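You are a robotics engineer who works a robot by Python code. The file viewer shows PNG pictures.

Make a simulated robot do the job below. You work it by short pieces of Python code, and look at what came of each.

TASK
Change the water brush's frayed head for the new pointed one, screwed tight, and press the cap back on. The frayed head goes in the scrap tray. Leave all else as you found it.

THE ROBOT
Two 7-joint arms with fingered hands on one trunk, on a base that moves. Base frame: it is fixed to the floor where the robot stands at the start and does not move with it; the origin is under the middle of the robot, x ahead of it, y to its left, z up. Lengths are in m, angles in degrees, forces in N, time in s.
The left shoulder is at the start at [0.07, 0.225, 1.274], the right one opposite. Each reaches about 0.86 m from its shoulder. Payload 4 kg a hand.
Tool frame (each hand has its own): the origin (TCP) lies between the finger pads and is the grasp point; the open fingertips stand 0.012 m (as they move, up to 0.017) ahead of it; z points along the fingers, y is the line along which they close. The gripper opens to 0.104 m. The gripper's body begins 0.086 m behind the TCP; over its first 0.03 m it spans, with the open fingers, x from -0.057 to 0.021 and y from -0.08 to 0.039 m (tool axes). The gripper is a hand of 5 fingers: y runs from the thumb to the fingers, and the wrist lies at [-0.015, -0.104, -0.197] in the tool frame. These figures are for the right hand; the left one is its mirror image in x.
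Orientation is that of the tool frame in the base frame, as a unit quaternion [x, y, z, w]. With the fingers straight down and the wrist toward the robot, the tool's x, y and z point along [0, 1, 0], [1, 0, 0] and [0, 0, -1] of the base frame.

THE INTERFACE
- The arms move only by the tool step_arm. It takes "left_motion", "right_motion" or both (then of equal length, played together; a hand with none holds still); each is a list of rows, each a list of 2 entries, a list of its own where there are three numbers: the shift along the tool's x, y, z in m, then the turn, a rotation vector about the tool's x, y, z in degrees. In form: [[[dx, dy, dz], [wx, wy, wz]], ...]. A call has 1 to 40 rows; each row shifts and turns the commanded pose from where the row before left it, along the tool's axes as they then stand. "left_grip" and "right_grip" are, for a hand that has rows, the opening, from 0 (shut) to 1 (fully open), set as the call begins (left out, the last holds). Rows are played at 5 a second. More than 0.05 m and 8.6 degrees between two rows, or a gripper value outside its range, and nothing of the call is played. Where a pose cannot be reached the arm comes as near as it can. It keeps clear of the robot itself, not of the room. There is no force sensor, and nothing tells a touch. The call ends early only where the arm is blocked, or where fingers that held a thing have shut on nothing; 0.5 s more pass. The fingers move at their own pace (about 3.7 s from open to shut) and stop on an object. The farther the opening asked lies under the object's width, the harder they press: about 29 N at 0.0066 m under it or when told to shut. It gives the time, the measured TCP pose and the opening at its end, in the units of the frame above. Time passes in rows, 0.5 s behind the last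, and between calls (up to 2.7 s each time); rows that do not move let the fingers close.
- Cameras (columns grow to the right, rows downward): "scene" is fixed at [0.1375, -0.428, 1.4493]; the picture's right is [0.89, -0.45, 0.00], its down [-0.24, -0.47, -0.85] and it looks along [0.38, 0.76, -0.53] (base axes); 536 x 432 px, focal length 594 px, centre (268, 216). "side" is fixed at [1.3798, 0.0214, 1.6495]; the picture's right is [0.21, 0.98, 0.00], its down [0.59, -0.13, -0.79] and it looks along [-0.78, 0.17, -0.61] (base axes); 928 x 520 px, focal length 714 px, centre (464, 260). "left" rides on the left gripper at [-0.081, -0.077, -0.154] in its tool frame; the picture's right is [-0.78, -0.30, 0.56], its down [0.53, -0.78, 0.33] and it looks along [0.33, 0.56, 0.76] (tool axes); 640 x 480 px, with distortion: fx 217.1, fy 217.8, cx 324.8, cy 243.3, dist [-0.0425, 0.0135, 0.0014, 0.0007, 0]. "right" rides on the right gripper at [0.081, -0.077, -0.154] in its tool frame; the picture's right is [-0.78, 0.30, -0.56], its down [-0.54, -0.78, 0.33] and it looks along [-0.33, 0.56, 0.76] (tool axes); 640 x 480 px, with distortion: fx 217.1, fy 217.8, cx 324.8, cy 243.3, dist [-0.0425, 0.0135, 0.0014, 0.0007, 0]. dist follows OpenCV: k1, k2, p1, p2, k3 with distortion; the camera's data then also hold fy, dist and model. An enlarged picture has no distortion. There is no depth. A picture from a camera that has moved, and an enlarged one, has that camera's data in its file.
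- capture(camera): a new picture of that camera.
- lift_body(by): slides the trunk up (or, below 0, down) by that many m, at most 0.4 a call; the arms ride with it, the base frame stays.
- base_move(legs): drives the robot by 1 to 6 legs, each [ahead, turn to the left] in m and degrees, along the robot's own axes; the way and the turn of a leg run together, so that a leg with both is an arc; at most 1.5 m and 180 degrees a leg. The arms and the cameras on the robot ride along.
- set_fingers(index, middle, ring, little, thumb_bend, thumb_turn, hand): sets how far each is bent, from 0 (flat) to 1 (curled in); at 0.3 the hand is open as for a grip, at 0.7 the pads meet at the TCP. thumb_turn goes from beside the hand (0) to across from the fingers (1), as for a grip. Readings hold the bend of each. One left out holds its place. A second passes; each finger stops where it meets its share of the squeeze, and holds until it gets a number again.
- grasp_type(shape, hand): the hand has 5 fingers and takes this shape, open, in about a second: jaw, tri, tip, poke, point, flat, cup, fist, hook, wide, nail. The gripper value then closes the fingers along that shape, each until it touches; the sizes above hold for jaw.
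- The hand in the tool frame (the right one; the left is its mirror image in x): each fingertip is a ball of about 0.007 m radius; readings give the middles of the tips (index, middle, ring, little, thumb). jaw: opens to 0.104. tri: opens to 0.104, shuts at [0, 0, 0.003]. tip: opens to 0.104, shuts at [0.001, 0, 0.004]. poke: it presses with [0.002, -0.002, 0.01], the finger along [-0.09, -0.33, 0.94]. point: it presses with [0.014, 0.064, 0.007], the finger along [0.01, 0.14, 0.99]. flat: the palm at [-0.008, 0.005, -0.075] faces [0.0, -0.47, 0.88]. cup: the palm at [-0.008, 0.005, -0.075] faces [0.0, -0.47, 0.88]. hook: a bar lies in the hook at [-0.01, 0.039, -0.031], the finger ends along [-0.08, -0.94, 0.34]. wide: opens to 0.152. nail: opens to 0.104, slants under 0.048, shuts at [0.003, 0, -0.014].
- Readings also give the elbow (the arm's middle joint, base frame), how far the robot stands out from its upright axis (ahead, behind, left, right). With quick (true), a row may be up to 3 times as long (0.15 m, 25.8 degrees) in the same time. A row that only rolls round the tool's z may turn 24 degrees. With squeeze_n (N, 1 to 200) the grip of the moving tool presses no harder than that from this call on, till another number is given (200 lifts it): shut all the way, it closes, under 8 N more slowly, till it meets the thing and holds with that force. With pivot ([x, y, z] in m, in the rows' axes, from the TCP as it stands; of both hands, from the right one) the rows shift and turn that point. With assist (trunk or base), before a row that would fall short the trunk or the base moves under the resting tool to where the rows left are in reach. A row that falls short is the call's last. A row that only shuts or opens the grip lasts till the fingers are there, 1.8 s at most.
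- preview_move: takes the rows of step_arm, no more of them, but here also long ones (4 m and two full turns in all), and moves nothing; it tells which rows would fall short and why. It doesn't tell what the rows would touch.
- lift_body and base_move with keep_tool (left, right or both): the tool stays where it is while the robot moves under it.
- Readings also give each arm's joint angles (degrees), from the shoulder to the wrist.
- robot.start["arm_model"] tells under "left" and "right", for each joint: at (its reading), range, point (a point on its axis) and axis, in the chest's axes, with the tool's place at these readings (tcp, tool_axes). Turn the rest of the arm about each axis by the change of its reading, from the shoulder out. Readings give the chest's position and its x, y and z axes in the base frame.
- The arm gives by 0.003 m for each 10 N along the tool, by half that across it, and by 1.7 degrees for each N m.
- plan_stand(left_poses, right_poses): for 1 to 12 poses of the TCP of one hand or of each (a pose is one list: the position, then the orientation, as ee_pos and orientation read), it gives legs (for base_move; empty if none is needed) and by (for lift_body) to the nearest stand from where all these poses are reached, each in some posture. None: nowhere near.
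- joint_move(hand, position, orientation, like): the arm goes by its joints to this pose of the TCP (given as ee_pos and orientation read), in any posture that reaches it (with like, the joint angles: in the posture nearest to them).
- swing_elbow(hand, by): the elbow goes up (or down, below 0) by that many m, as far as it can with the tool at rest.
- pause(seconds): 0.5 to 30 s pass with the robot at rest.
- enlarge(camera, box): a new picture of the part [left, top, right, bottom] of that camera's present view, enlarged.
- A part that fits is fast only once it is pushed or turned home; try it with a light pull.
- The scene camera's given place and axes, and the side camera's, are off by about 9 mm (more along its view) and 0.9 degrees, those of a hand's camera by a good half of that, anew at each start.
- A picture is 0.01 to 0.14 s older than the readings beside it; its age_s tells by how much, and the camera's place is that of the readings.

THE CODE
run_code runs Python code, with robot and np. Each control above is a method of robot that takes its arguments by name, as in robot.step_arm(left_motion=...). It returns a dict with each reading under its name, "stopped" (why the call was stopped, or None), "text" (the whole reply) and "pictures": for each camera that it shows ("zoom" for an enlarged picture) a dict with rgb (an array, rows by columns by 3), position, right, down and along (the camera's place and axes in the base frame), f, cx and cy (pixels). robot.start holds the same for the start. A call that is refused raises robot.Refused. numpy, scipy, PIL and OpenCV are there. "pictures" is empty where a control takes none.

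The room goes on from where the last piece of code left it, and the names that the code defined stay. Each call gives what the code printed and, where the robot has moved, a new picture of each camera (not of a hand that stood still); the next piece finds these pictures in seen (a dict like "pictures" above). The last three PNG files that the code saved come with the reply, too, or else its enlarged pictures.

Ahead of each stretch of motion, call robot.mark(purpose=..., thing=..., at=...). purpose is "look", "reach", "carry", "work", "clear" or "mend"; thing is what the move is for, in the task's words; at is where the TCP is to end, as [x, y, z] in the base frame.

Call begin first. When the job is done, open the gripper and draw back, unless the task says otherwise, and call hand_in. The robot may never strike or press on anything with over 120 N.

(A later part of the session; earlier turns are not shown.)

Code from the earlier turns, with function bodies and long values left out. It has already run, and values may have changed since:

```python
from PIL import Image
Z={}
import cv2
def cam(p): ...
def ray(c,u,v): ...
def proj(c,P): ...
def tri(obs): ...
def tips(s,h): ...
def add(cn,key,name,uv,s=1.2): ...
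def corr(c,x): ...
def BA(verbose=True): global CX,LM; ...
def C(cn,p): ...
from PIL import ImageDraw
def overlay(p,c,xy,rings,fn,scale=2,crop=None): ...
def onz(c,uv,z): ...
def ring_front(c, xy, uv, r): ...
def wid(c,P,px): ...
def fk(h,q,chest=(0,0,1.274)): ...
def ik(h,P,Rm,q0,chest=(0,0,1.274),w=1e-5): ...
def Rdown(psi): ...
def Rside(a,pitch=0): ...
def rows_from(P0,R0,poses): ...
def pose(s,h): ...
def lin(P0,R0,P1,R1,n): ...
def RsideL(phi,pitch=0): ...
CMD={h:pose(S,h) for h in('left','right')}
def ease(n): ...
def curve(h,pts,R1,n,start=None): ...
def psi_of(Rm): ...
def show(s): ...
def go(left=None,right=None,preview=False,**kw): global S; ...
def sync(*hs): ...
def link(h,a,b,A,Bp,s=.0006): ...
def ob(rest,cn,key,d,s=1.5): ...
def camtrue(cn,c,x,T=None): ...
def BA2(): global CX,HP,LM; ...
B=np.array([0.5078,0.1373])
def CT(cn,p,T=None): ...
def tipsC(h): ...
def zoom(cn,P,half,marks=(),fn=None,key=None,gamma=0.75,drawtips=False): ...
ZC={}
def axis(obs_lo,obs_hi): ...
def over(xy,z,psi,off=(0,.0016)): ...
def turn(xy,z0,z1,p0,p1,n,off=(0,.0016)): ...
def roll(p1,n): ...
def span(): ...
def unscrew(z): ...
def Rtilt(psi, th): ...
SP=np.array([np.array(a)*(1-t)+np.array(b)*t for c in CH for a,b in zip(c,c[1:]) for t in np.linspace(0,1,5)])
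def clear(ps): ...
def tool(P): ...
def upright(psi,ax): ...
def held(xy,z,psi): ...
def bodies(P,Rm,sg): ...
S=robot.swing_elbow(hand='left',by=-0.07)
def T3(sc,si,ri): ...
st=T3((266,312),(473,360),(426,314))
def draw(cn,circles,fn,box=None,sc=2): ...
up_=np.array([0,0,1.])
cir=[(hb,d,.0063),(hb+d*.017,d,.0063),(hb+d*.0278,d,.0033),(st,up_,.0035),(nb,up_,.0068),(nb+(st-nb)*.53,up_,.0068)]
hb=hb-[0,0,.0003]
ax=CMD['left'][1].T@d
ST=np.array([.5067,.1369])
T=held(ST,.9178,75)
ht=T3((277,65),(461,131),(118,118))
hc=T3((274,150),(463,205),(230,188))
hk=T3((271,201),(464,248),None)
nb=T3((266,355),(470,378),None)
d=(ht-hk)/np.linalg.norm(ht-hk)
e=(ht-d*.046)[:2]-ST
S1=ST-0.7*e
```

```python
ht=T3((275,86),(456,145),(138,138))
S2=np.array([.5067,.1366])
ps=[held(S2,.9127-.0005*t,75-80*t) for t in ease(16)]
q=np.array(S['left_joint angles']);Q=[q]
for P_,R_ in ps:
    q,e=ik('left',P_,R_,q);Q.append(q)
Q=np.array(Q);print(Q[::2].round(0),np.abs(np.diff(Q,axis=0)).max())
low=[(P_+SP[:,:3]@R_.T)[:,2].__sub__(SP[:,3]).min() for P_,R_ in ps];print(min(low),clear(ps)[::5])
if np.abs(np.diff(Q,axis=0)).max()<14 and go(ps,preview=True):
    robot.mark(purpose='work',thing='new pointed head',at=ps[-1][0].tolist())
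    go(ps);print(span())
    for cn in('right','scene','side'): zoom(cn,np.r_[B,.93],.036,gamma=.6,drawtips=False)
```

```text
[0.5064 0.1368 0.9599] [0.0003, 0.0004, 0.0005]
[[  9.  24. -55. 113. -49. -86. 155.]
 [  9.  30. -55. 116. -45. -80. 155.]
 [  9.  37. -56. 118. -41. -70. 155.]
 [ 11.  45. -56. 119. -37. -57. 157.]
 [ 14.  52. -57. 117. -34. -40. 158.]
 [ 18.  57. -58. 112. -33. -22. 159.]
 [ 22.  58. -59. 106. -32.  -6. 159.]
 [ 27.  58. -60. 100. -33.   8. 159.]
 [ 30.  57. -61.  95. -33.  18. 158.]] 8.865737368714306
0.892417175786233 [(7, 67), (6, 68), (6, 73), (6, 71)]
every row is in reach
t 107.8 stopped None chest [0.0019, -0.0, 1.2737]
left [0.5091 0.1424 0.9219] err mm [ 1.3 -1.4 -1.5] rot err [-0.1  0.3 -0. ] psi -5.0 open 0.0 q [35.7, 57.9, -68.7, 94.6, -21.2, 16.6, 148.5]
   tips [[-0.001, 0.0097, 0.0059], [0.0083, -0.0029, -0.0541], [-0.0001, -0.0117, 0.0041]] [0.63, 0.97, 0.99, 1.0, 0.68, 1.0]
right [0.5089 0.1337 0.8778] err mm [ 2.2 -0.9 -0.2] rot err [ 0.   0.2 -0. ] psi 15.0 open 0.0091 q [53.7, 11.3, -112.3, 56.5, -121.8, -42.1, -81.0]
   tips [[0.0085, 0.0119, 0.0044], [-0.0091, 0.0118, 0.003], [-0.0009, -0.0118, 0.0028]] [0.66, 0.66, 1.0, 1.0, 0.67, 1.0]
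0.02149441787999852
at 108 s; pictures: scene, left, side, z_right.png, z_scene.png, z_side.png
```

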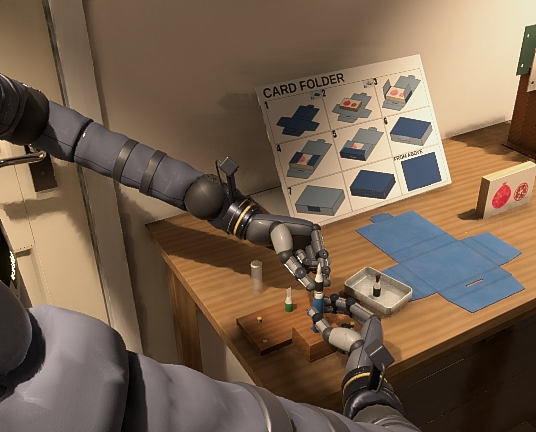

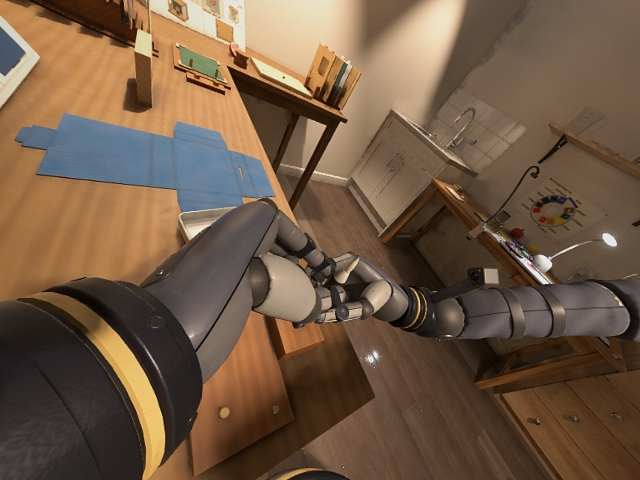

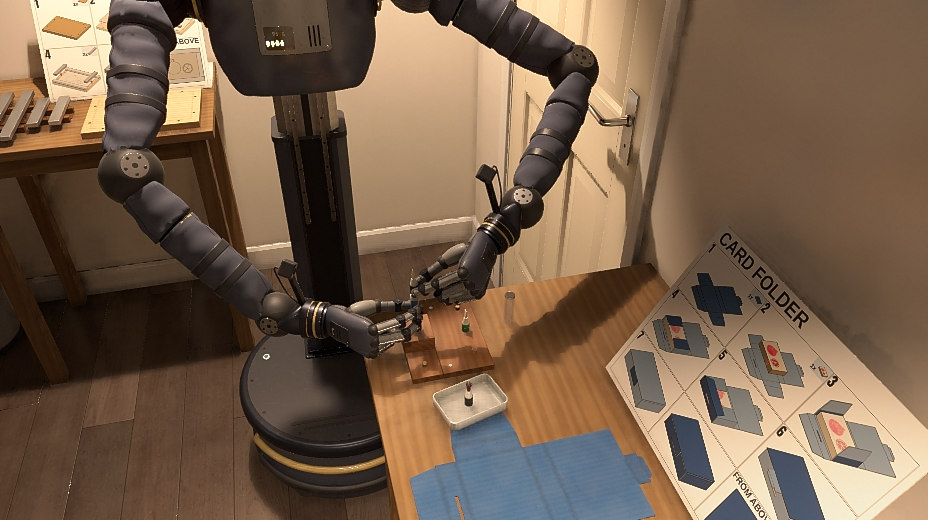

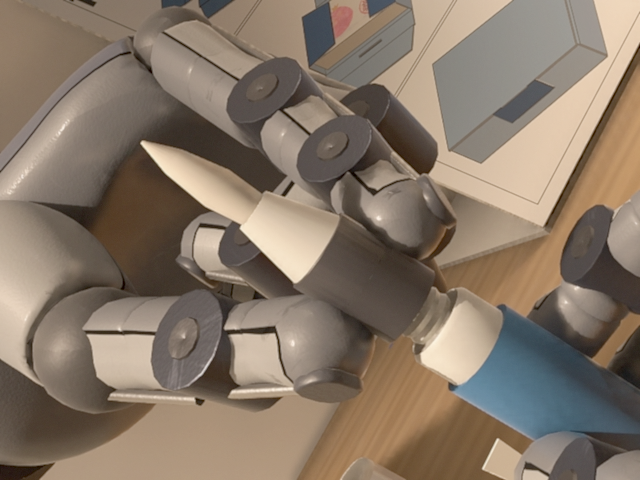

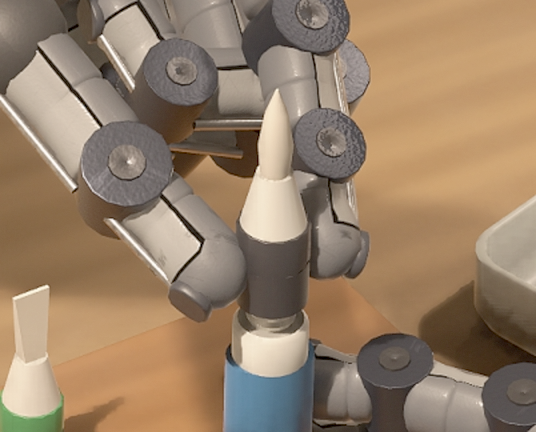

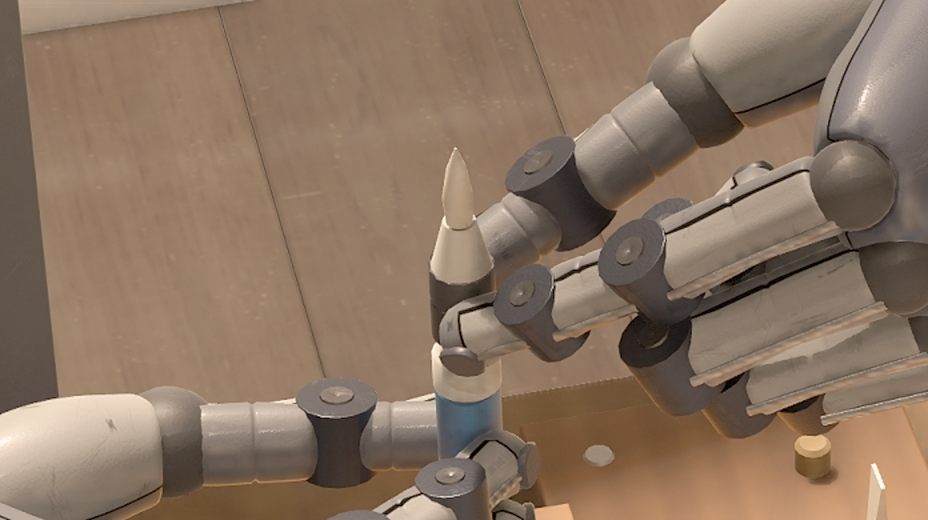

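```python
PC=np.array([-.0004,-.0005,.0045])
def overT(xy,z,psi,th=-7):
    Rm=Rtilt(psi,th);return np.r_[xy,z]-Rm@PC,Rm
th0=np.degrees(np.arctan2(ax[0],-ax[2]));pc0=CMD['left'][0]+CMD['left'][1]@PC;print(th0,pc0)
A4=np.array([.5064,.1372]);pc1=np.r_[A4,.9238]
ps=[]
for t in ease(14):
    k=1-(1-t)**3;m=t**1.6;pc=pc0+(pc1-pc0)*t
    ps.append(overT(pc[:2],pc[2],-5+42*k,th0+(-7-th0)*m))
q=np.array(S['left_joint angles']);Q=[q]
st1=[overT(A4,.9238,p) for p in np.linspace(37,-165,25)[1:]]
for P_,R_ in ps+st1:
    q,e=ik('left',P_,R_,q);Q.append(q)
Q=np.array(Q);print(Q[:15].round(0),Q[15::4].round(0),np.abs(np.diff(Q,axis=0)).max())
print(max(np.linalg.norm(r[1]) for r in rows_from(*CMD['left'],ps)))
go(ps+st1,preview=True)
```

```text
-64.86625599047127 [0.5069344  0.13964775 0.92181001]
[[  36.   58.  -69.   95.  -21.   17.  148.]
 [  33.   59.  -67.   99.  -20.    9.  148.]
 [  29.   60.  -65.  104.  -20.   -0.  148.]
 [  28.   60.  -65.  109.  -20.  -11.  148.]
 [  28.   60.  -67.  113.  -18.  -23.  147.]
 [  30.   59.  -69.  117.  -14.  -34.  143.]
 [  32.   57.  -70.  120.   -9.  -45.  139.]
 [  35.   55.  -72.  122.   -4.  -55.  134.]
 [  38.   52.  -73.  123.    1.  -64.  130.]
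 [  41.   49.  -73.  123.    6.  -72.  125.]
 [  44.   46.  -74.  122.   11.  -80.  121.]
 [  47.   43.  -74.  120.   15.  -87.  117.]
 [  50.   40.  -75.  118.   18.  -92.  113.]
 [  52.   37.  -75.  116.   21.  -97.  111.]
 [  53.   35.  -76.  114.   22. -100.  108.]] [[  54.   38.  -77.  116.   23.  -94.  102.]
 [  57.   49.  -80.  116.   32.  -65.   72.]
 [  64.   53.  -85.  108.   63.  -43.   23.]
 [  64.   47.  -81.   93.   99.  -53.  -35.]
 [  67.   37.  -79.   77.  110.  -76.  -72.]
 [  70.   25.  -82.   64.  110.  -95. -100.]] 16.181395740879264
6.629560907885822
every row is in reach
at 108 s; pictures: scene, side
```

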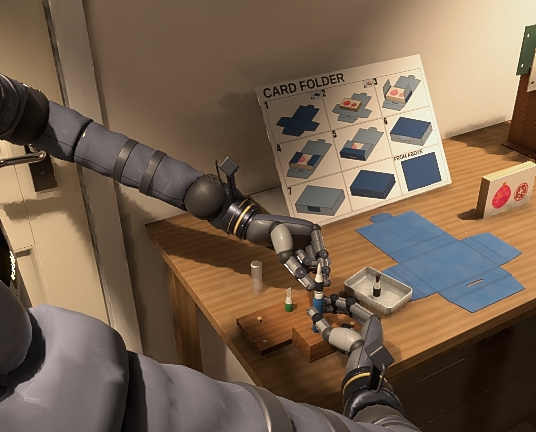

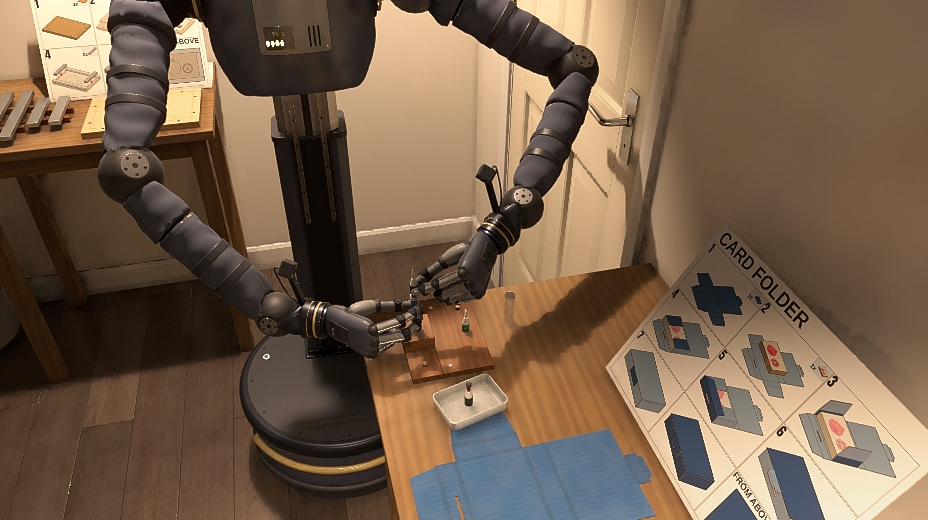

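```python
robot.mark(purpose='reach',thing='new pointed head',at=ps[-1][0].tolist())
go([CMD['left']]*2,left_grip=0.23)
go(ps)
mh=[(np.r_[A4,.9128],.0065),(np.r_[A4,.9298],.0065)]
for cn in('right','side','left'): zoom(cn,np.r_[B,.93],.036,gamma=.55,drawtips=True,marks=mh)
```

```text
t 109.2 stopped None chest [0.0015, -0.0, 1.2737]
left [0.5091 0.142  0.922 ] err mm [ 1.3 -1.8 -1.4] rot err [-0.2  0.3  0.1] psi -4.9 open 0.0232 q [35.7, 57.8, -68.7, 94.7, -21.2, 16.5, 148.5]
   tips [[0.0005, 0.0201, 0.0044], [0.0081, -0.0038, -0.0468], [0.0004, -0.0203, 0.0035]] [0.59, 0.93, 0.95, 0.97, 0.61, 1.0]
right [0.5083 0.1339 0.8779] err mm [ 1.6 -0.7 -0.1] rot err [-0.   0.2  0.1] psi 15.1 open 0.0091 q [53.7, 11.3, -112.3, 56.5, -121.8, -42.1, -81.0]
   tips [[0.0085, 0.0119, 0.0044], [-0.0091, 0.0118, 0.003], [-0.0009, -0.0118, 0.0028]] [0.66, 0.66, 1.0, 1.0, 0.67, 1.0]
t 112.4 stopped None chest [0.0002, -0.0008, 1.2736]
left [0.5085 0.1394 0.9284] err mm [2.3 1.1 0.2] rot err [-0.2 -0.2 -0.2] psi 36.8 open 0.0232 q [54.3, 35.8, -77.1, 114.1, 23.0, -99.5, 109.2]
   tips [[0.0005, 0.0201, 0.0044], [0.0081, -0.0038, -0.0468], [0.0004, -0.0203, 0.0035]] [0.59, 0.93, 0.95, 0.97, 0.61, 1.0]
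right [0.5069 0.1329 0.8776] err mm [ 0.2 -1.7 -0.4] rot err [-0.   0.2  0.1] psi 15.1 open 0.0095 q [53.8, 11.4, -112.2, 56.7, -121.8, -42.0, -81.1]
   tips [[0.0085, 0.0119, 0.0044], [-0.0091, 0.0118, 0.003], [-0.0009, -0.0118, 0.0028]] [0.67, 0.66, 1.0, 1.0, 0.67, 1.0]
at 112 s; pictures: scene, left, side, z_right.png, z_side.png, z_left.png
```

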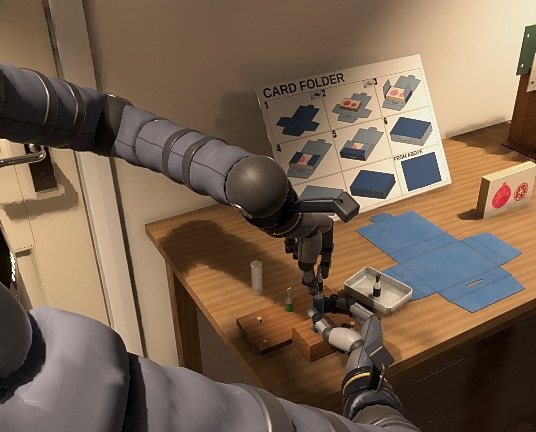

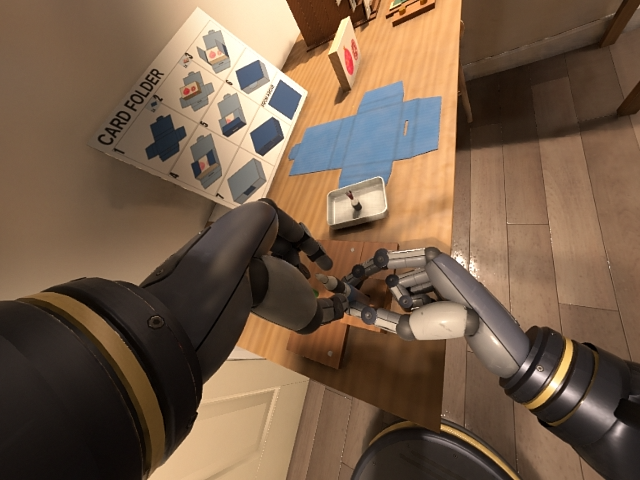

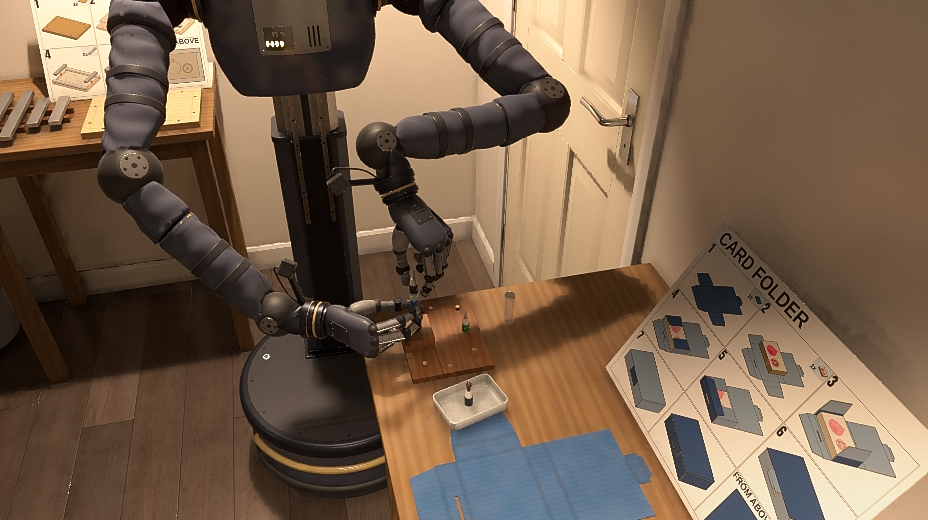

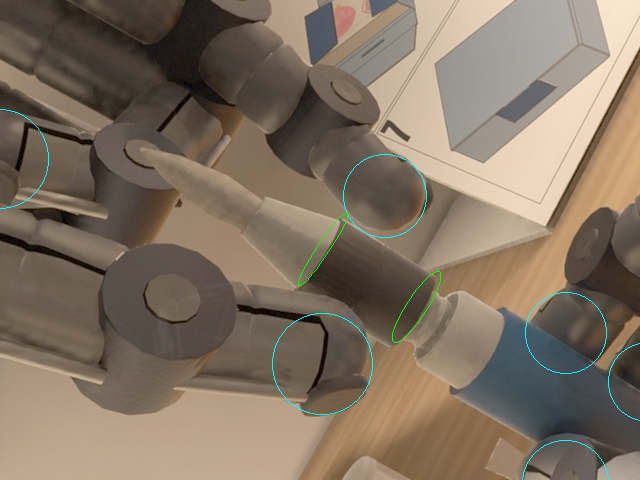

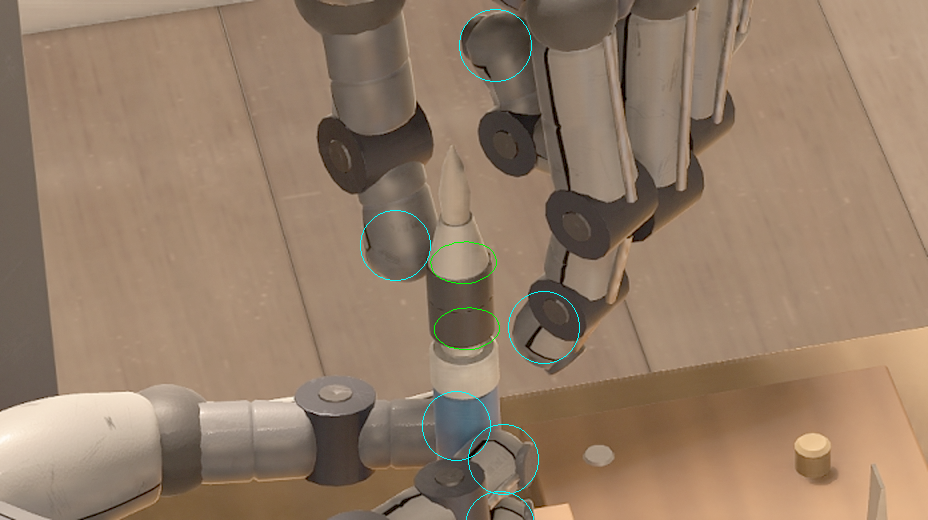

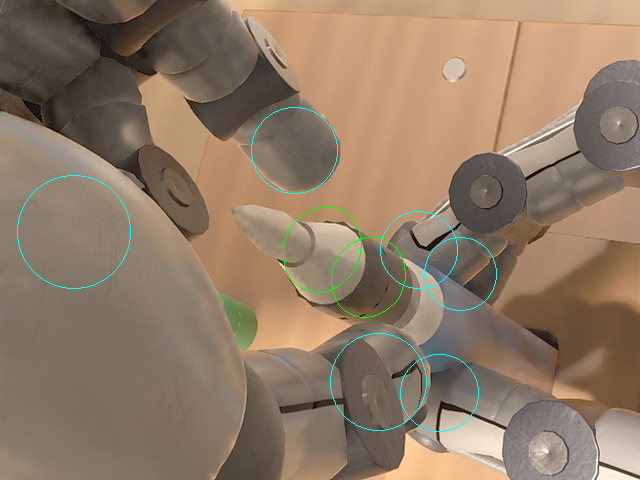

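```python
As=np.array([.5049,.1360]);Ae=np.array([.5060,.1366])
def stroke(z0,z1,p0=37,p1=-165):
    n=int(np.ceil(abs(p1-p0)/8.45));out=[]
    for i in range(1,n+1):
        p=p0+(p1-p0)*i/n;k=(37-p)/202
        out.append(overT(As+(Ae-As)*k,z0+(z1-z0)*i/n,p))
    return out
z=.9232
robot.mark(purpose='work',thing='new pointed head',at=stroke(z,z-.0011)[-1][0].tolist())
go([overT(As,z,37)]*3,left_grip=0,squeeze_n=12);print(span())
if .0205<span()<.027:
    go(stroke(z,z-.0011));print(span())
for cn in('right','side','left'): zoom(cn,np.r_[B,.93],.036,gamma=.55)
```

```text
t 113.5 stopped None chest [0.0001, -0.0006, 1.2736]
left [0.5062 0.1381 0.9273] err mm [ 1.5  1.  -0.3] rot err [ 0.1  0.2 -0.1] psi 36.9 open 0.0082 q [54.2, 35.5, -77.1, 114.3, 23.1, -100.1, 109.2]
   tips [[-0.0012, 0.0102, 0.0043], [0.0078, -0.0047, -0.049], [-0.0004, -0.0129, 0.0025]] [0.67, 0.94, 0.96, 0.97, 0.66, 1.0]
right [0.5067 0.133  0.8776] err mm [-0.  -1.6 -0.4] rot err [0.  0.1 0.1] psi 15.1 open 0.0095 q [53.8, 11.4, -112.2, 56.8, -121.8, -42.1, -81.1]
   tips [[0.0074, 0.0103, 0.0039], [-0.0091, 0.0118, 0.003], [-0.0009, -0.0118, 0.0028]] [0.67, 0.67, 1.0, 1.0, 0.67, 1.0]
0.02318383057218975
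t 118.7 stopped None chest [-0.0001, 0.0002, 1.2737]
left [0.5068 0.1348 0.9264] err mm [ 1.  -0.8 -0.1] rot err [0.  0.2 0.1] psi -164.9 open 0.0074 q [74.3, 18.3, -90.1, 58.5, 107.3, -104.0, -120.9]
   tips [[-0.0012, 0.0102, 0.0043], [0.0076, -0.0028, -0.0574], [-0.001, -0.0123, 0.0028]] [0.66, 1.0, 1.0, 1.0, 0.67, 1.0]
right [0.507  0.1331 0.8772] err mm [ 0.3 -1.5 -0.8] rot err [-0.1  0.2  0.1] psi 15.1 open 0.0097 q [53.7, 11.3, -112.3, 56.6, -121.8, -42.0, -81.0]
   tips [[0.0093, 0.0109, 0.0025], [-0.0091, 0.0118, 0.003], [-0.0009, -0.0118, 0.0028]] [0.67, 0.67, 1.0, 1.0, 0.67, 1.0]
0.02255083147025847
at 119 s; pictures: scene, left, side, z_right.png, z_side.png, z_left.png
```

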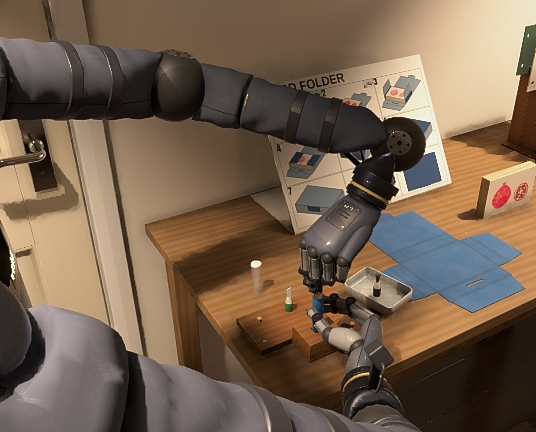

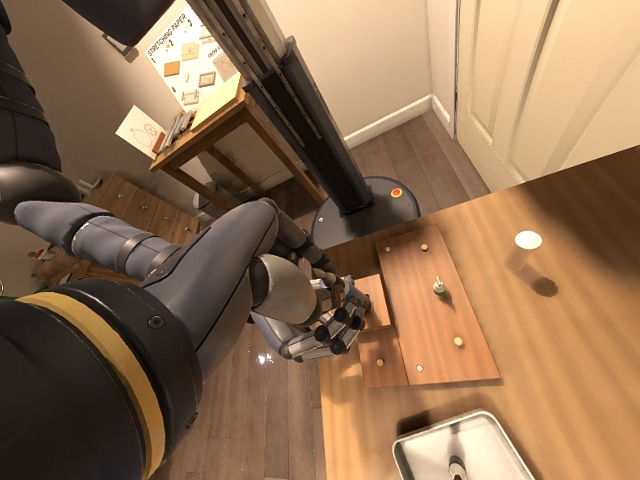

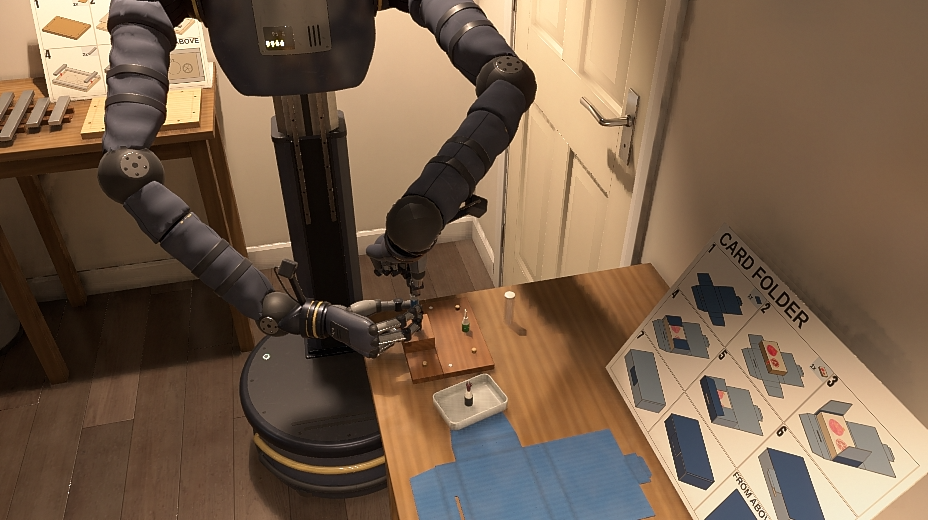

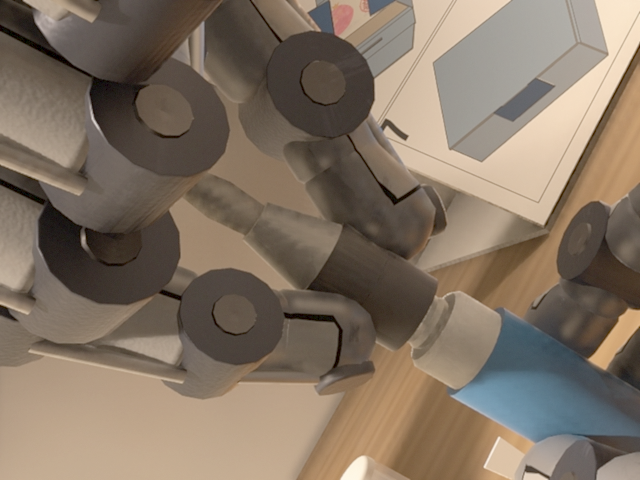

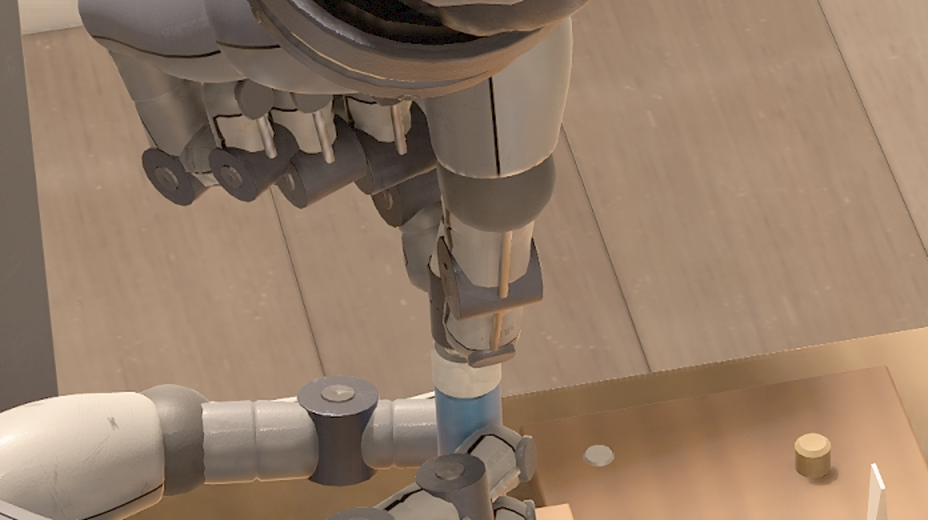

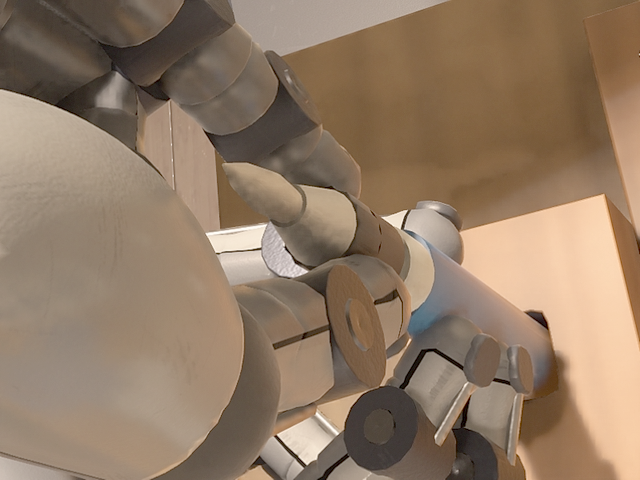

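```python
def rect(cn,key=None,ctr=None,z0=.895,z1=.965,w=.016,ppm=12):
    # picture resampled on the upright plane through the brush axis, facing the camera
    c=ZC[key or cn];ctr=np.array(ST if ctr is None else ctr);v=ctr-c['position'][:2];v/=np.linalg.norm(v);e=np.array([v[1],-v[0],0])
    zs=np.arange(z1,z0,-.001/ppm);xs=np.arange(-w,w,.001/ppm)
    P=np.r_[ctr,0]+xs[None,:,None]*e+zs[:,None,None]*np.array([0,0,1.])-c['position']
    mx=(c['cx']+c['f']*(P@c['right'])/(P@c['along'])-.5).astype('f4');my=(c['cy']+c['f']*(P@c['down'])/(P@c['along'])-.5).astype('f4')
    im=cv2.remap(Z[key or cn]['rgb'],mx,my,cv2.INTER_CUBIC);im=(255*(im/255.)**.55).astype('u1')
    for zz in range(int(np.ceil(z0*1000)),int(z1*1000)):
        y=int(round((z1*1000-zz)*ppm));cv2.line(im,(0,y),(14 if zz%5==0 else 6,y),(0,255,0),1)
        if zz%5==0: cv2.putText(im,str(zz),(16,y+4),0,.4,(0,255,0))
    return im
Z['g1']=Z['right'];ZC['g1']=ZC['right']
def back(z):
    robot.mark(purpose='work',thing='new pointed head',at=overT(As,z,37)[0].tolist())
    go([CMD['left']]*2,left_grip=0.22)
    go(stroke(z,z,-165,37))
z=.9221;back(z)
zoom('right',np.r_[B,.928],.03,key='g2',gamma=.55);zoom('side',np.r_[B,.928],.03,key='g2s',gamma=.55);zoom('left',np.r_[B,.93],.036,gamma=.55,marks=[(np.r_[As,.9117],.0065),(np.r_[As,.9287],.0065)])
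Image.fromarray(np.hstack([rect('right','righth',(.5101,.1374)),rect('right','g1'),rect('right','g2'),rect('side','g2s')])).save('gap.png')
```

```text
t 120.4 stopped None chest [-0.0003, 0.0004, 1.2737]
left [0.5067 0.1352 0.9265] err mm [ 0.9 -0.4 -0. ] rot err [0.1 0.3 0.2] psi -164.8 open 0.024 q [74.3, 18.3, -90.1, 58.5, 107.3, -104.0, -120.7]
   tips [[0.0004, 0.0189, 0.0034], [0.0074, -0.0047, -0.0483], [-0.0001, -0.0191, 0.0033]] [0.61, 0.94, 0.95, 0.97, 0.61, 1.0]
right [0.5067 0.1329 0.8772] err mm [-0.  -1.7 -0.8] rot err [-0.1  0.2  0.1] psi 15.1 open 0.0097 q [53.7, 11.3, -112.3, 56.6, -121.8, -42.1, -81.0]
   tips [[0.0093, 0.0109, 0.0025], [-0.0091, 0.0118, 0.003], [-0.0009, -0.013, 0.0034]] [0.68, 0.67, 1.0, 1.0, 0.67, 1.0]
t 125.6 stopped None chest [0.0003, -0.001, 1.2728]
left [0.5053 0.137  0.9247] err mm [ 0.6 -0.1 -1.8] rot err [-0.1  0.   0.2] psi 37.2 open 0.024 q [55.7, 35.5, -79.3, 114.0, 23.7, -99.5, 111.1]
   tips [[0.0004, 0.0189, 0.0034], [0.008, -0.0038, -0.0481], [-0.0001, -0.0191, 0.0033]] [0.61, 0.93, 0.95, 0.96, 0.61, 1.0]
right [0.5072 0.1325 0.8776] err mm [ 0.5 -2.1 -0.4] rot err [-0.1  0.2  0.1] psi 15.1 open 0.0097 q [53.8, 11.4, -112.2, 56.8, -121.8, -42.0, -81.2]
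   tips [[0.0093, 0.0109, 0.0025], [-0.0083, 0.0115, 0.0033], [0.0004, -0.0131, 0.0026]] [0.67, 0.67, 1.0, 1.0, 0.67, 1.0]
at 126 s; pictures: scene, left, side, z_side.png, z_left.png, gap.png
```

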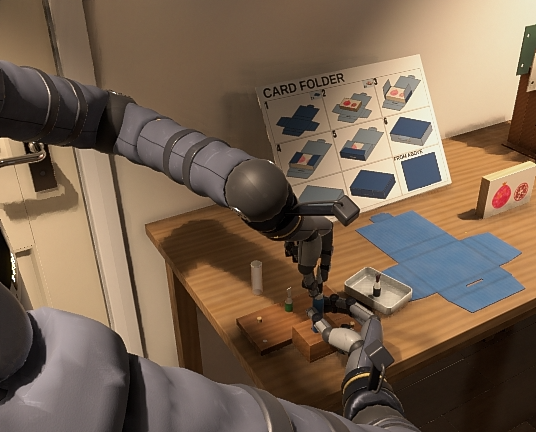

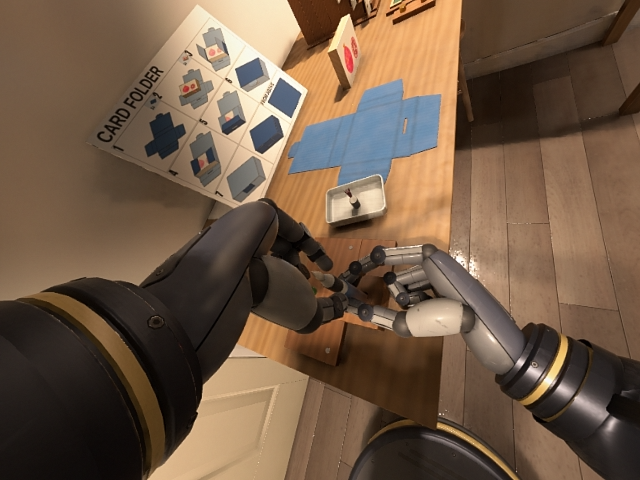

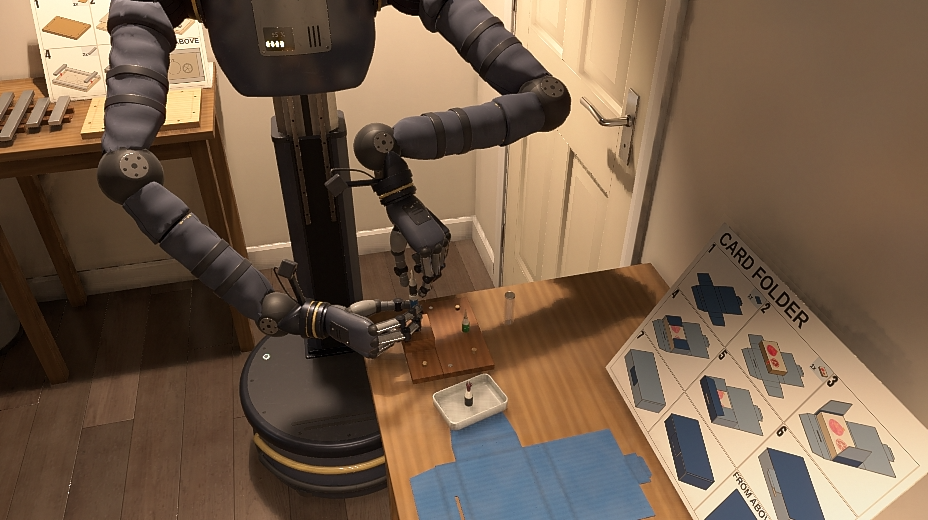

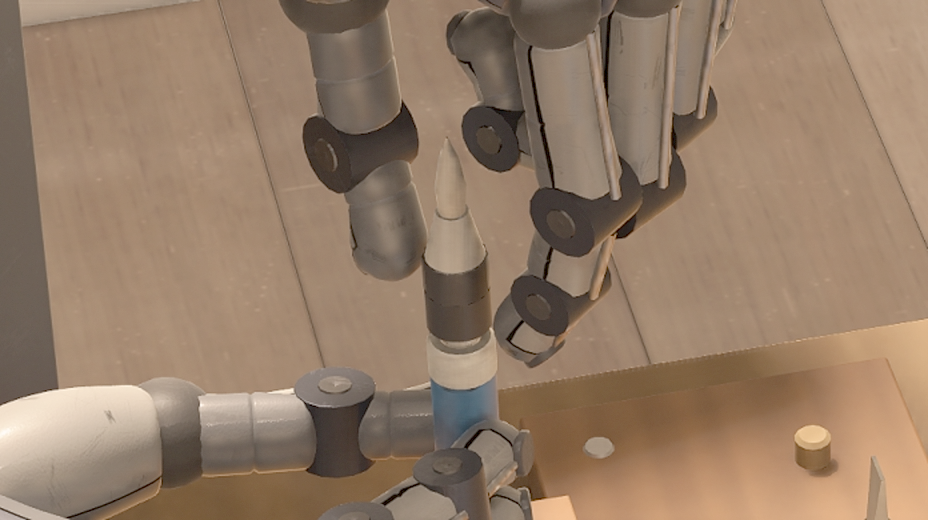

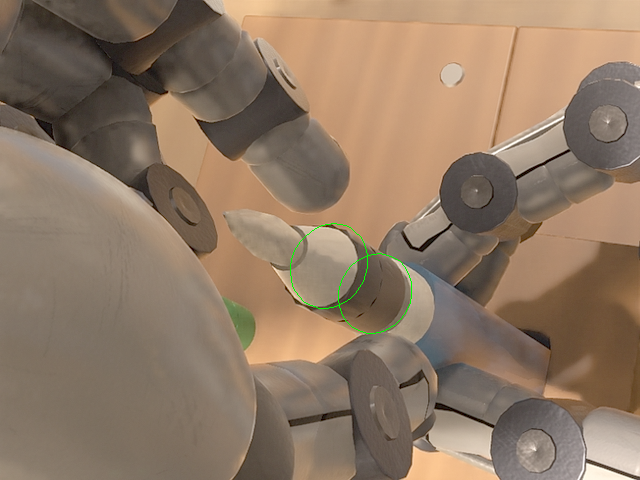

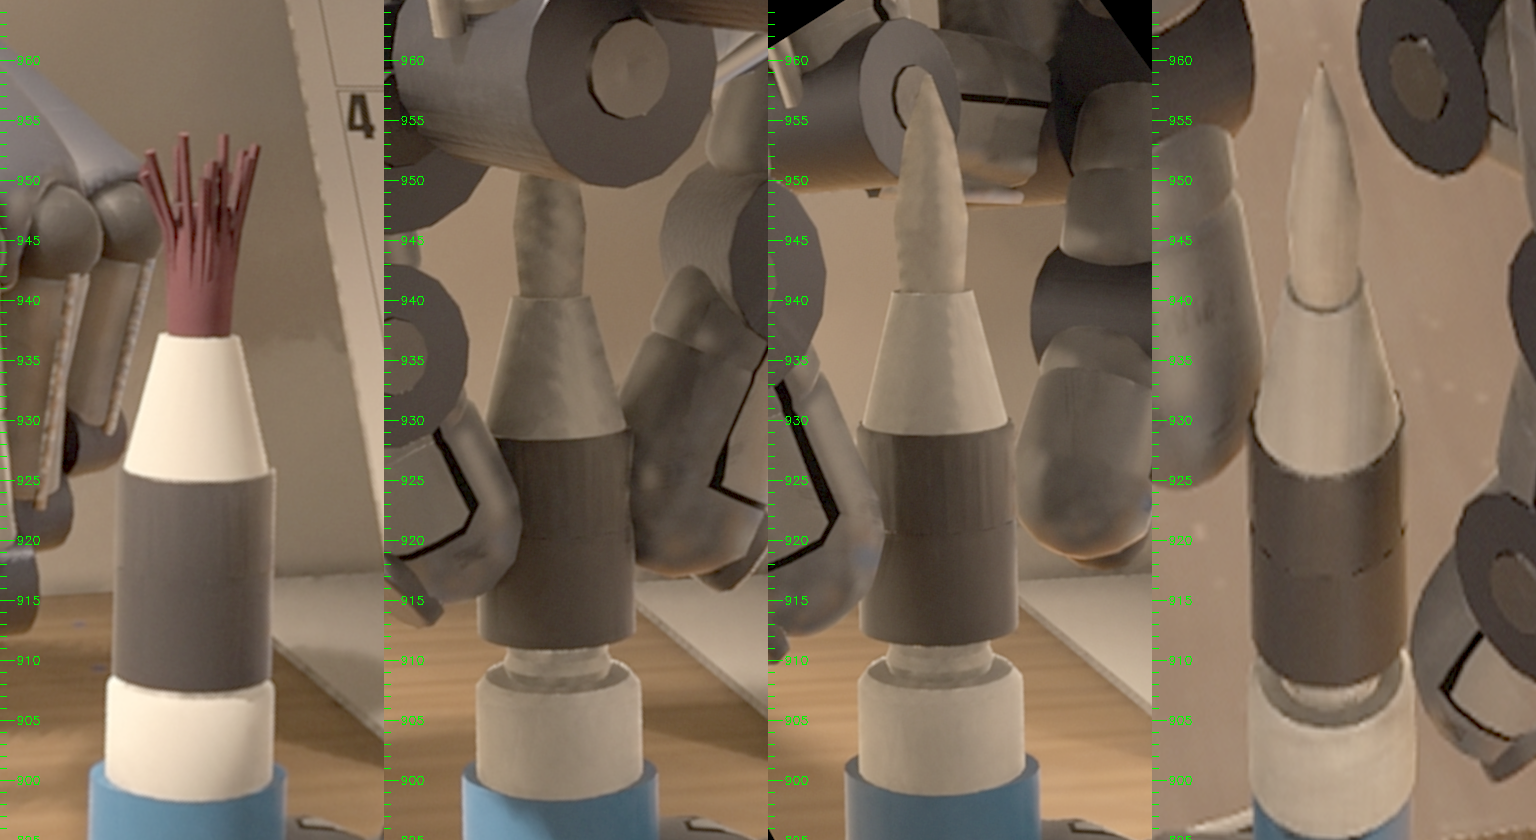

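```python
def screw(z,sq=12,p1=-165,dz=.0011):
    robot.mark(purpose='work',thing='new pointed head',at=stroke(z,z-dz,37,p1)[-1][0].tolist())
    go([overT(As,z,37)]*2,left_grip=0,squeeze_n=sq);print(span())
    assert .0195<span()<.027
    go(stroke(z,z-dz,37,p1));print(span())
As=np.array([.5048,.1360]);Ae=np.array([.5056,.1366])
screw(z);z-=.0011;back(z)
zoom('right',np.r_[B,.928],.03,key='g3',gamma=.55);zoom('side',np.r_[B,.928],.03,key='g3s',gamma=.55);zoom('left',np.r_[B,.93],.036,gamma=.55,marks=[(np.r_[As,z-.0104],.0065),(np.r_[As,z+.0066],.0065)])
Image.fromarray(np.hstack([rect('right','righth',(.5101,.1374)),rect('right','g2'),rect('right','g3'),rect('side','g3s')])).save('gap.png')
```

```text
t 127.3 stopped None chest [0.0004, -0.0007, 1.2728]
left [0.5052 0.1374 0.9242] err mm [ 0.6  0.3 -2.3] rot err [-0.1  0.   0. ] psi 37.0 open 0.0108 q [55.7, 35.6, -79.4, 114.0, 23.7, -99.3, 111.0]
   tips [[-0.0006, 0.0104, 0.0029], [0.0084, -0.0042, -0.0543], [0.0003, -0.0121, 0.0031]] [0.68, 0.97, 0.99, 1.0, 0.66, 1.0]
right [0.5074 0.1328 0.8776] err mm [ 0.7 -1.8 -0.4] rot err [-0.1  0.2  0.1] psi 15.1 open 0.0097 q [53.8, 11.4, -112.2, 56.8, -121.8, -42.0, -81.2]
   tips [[0.0093, 0.0109, 0.0025], [-0.0083, 0.0115, 0.0033], [0.0004, -0.0131, 0.0026]] [0.67, 0.67, 1.0, 1.0, 0.67, 1.0]
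0.022518880966868667
t 132.6 stopped None chest [0.0007, -0.0009, 1.2732]
left [0.5065 0.1357 0.9239] err mm [ 1.1  0.1 -1.5] rot err [0.1 0.2 0.1] psi -164.9 open 0.0107 q [75.4, 18.2, -92.9, 58.4, 109.4, -102.7, -121.3]
   tips [[-0.0011, 0.0112, 0.0039], [0.008, -0.0017, -0.0591], [-0.0005, -0.0115, 0.0019]] [0.67, 1.0, 1.0, 1.0, 0.66, 1.0]
right [0.5073 0.1322 0.8774] err mm [ 0.6 -2.4 -0.6] rot err [-0.1  0.2  0.1] psi 15.1 open 0.0089 q [53.7, 11.5, -112.2, 56.8, -121.8, -42.0, -81.2]
   tips [[0.0099, 0.0114, 0.0046], [-0.0083, 0.0115, 0.0033], [-0.0004, -0.0123, 0.0029]] [0.67, 0.67, 1.0, 1.0, 0.67, 1.0]
0.022795832952537617
t 134.3 stopped None chest [0.0005, -0.0007, 1.2732]
left [0.5063 0.1356 0.9237] err mm [ 0.9  0.  -1.7] rot err [0.  0.2 0.1] psi -164.9 open 0.0224 q [75.4, 18.2, -92.9, 58.3, 109.4, -102.6, -121.2]
   tips [[0.0005, 0.0175, 0.0039], [0.0091, -0.0035, -0.048], [-0.0001, -0.0196, 0.0036]] [0.61, 0.94, 0.95, 0.97, 0.61, 1.0]
right [0.5071 0.1322 0.8774] err mm [ 0.4 -2.4 -0.6] rot err [-0.1  0.2  0.1] psi 15.1 open 0.0089 q [53.7, 11.5, -112.2, 56.8, -121.8, -42.0, -81.2]
   tips [[0.0099, 0.0114, 0.0046], [-0.0083, 0.0115, 0.0033], [-0.0002, -0.0131, 0.0027]] [0.67, 0.67, 1.0, 1.0, 0.67, 1.0]
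t 139.5 stopped None chest [0.0005, -0.0011, 1.2732]
left [0.5048 0.1369 0.922 ] err mm [ 0.2 -0.2 -3.4] rot err [-0.4 -0.1  0. ] psi 37.0 open 0.0224 q [57.0, 36.1, -81.5, 114.0, 24.5, -98.1, 112.7]
   tips [[0.0005, 0.0175, 0.0039], [0.0088, -0.0033, -0.0468], [-0.0001, -0.0196, 0.0036]] [0.61, 0.93, 0.95, 0.96, 0.61, 1.0]
right [0.5072 0.1321 0.878 ] err mm [ 0.5 -2.5  0. ] rot err [-0.1  0.1  0.1] psi 15.1 open 0.0094 q [53.7, 11.5, -112.2, 56.8, -121.8, -42.0, -81.2]
   tips [[0.0088, 0.0119, 0.0029], [-0.0086, 0.0123, 0.0034], [0.0003, -0.0126, 0.0028]] [0.67, 0.67, 1.0, 1.0, 0.67, 1.0]
at 140 s; pictures: scene, left, side, z_side.png, z_left.png, gap.png
```

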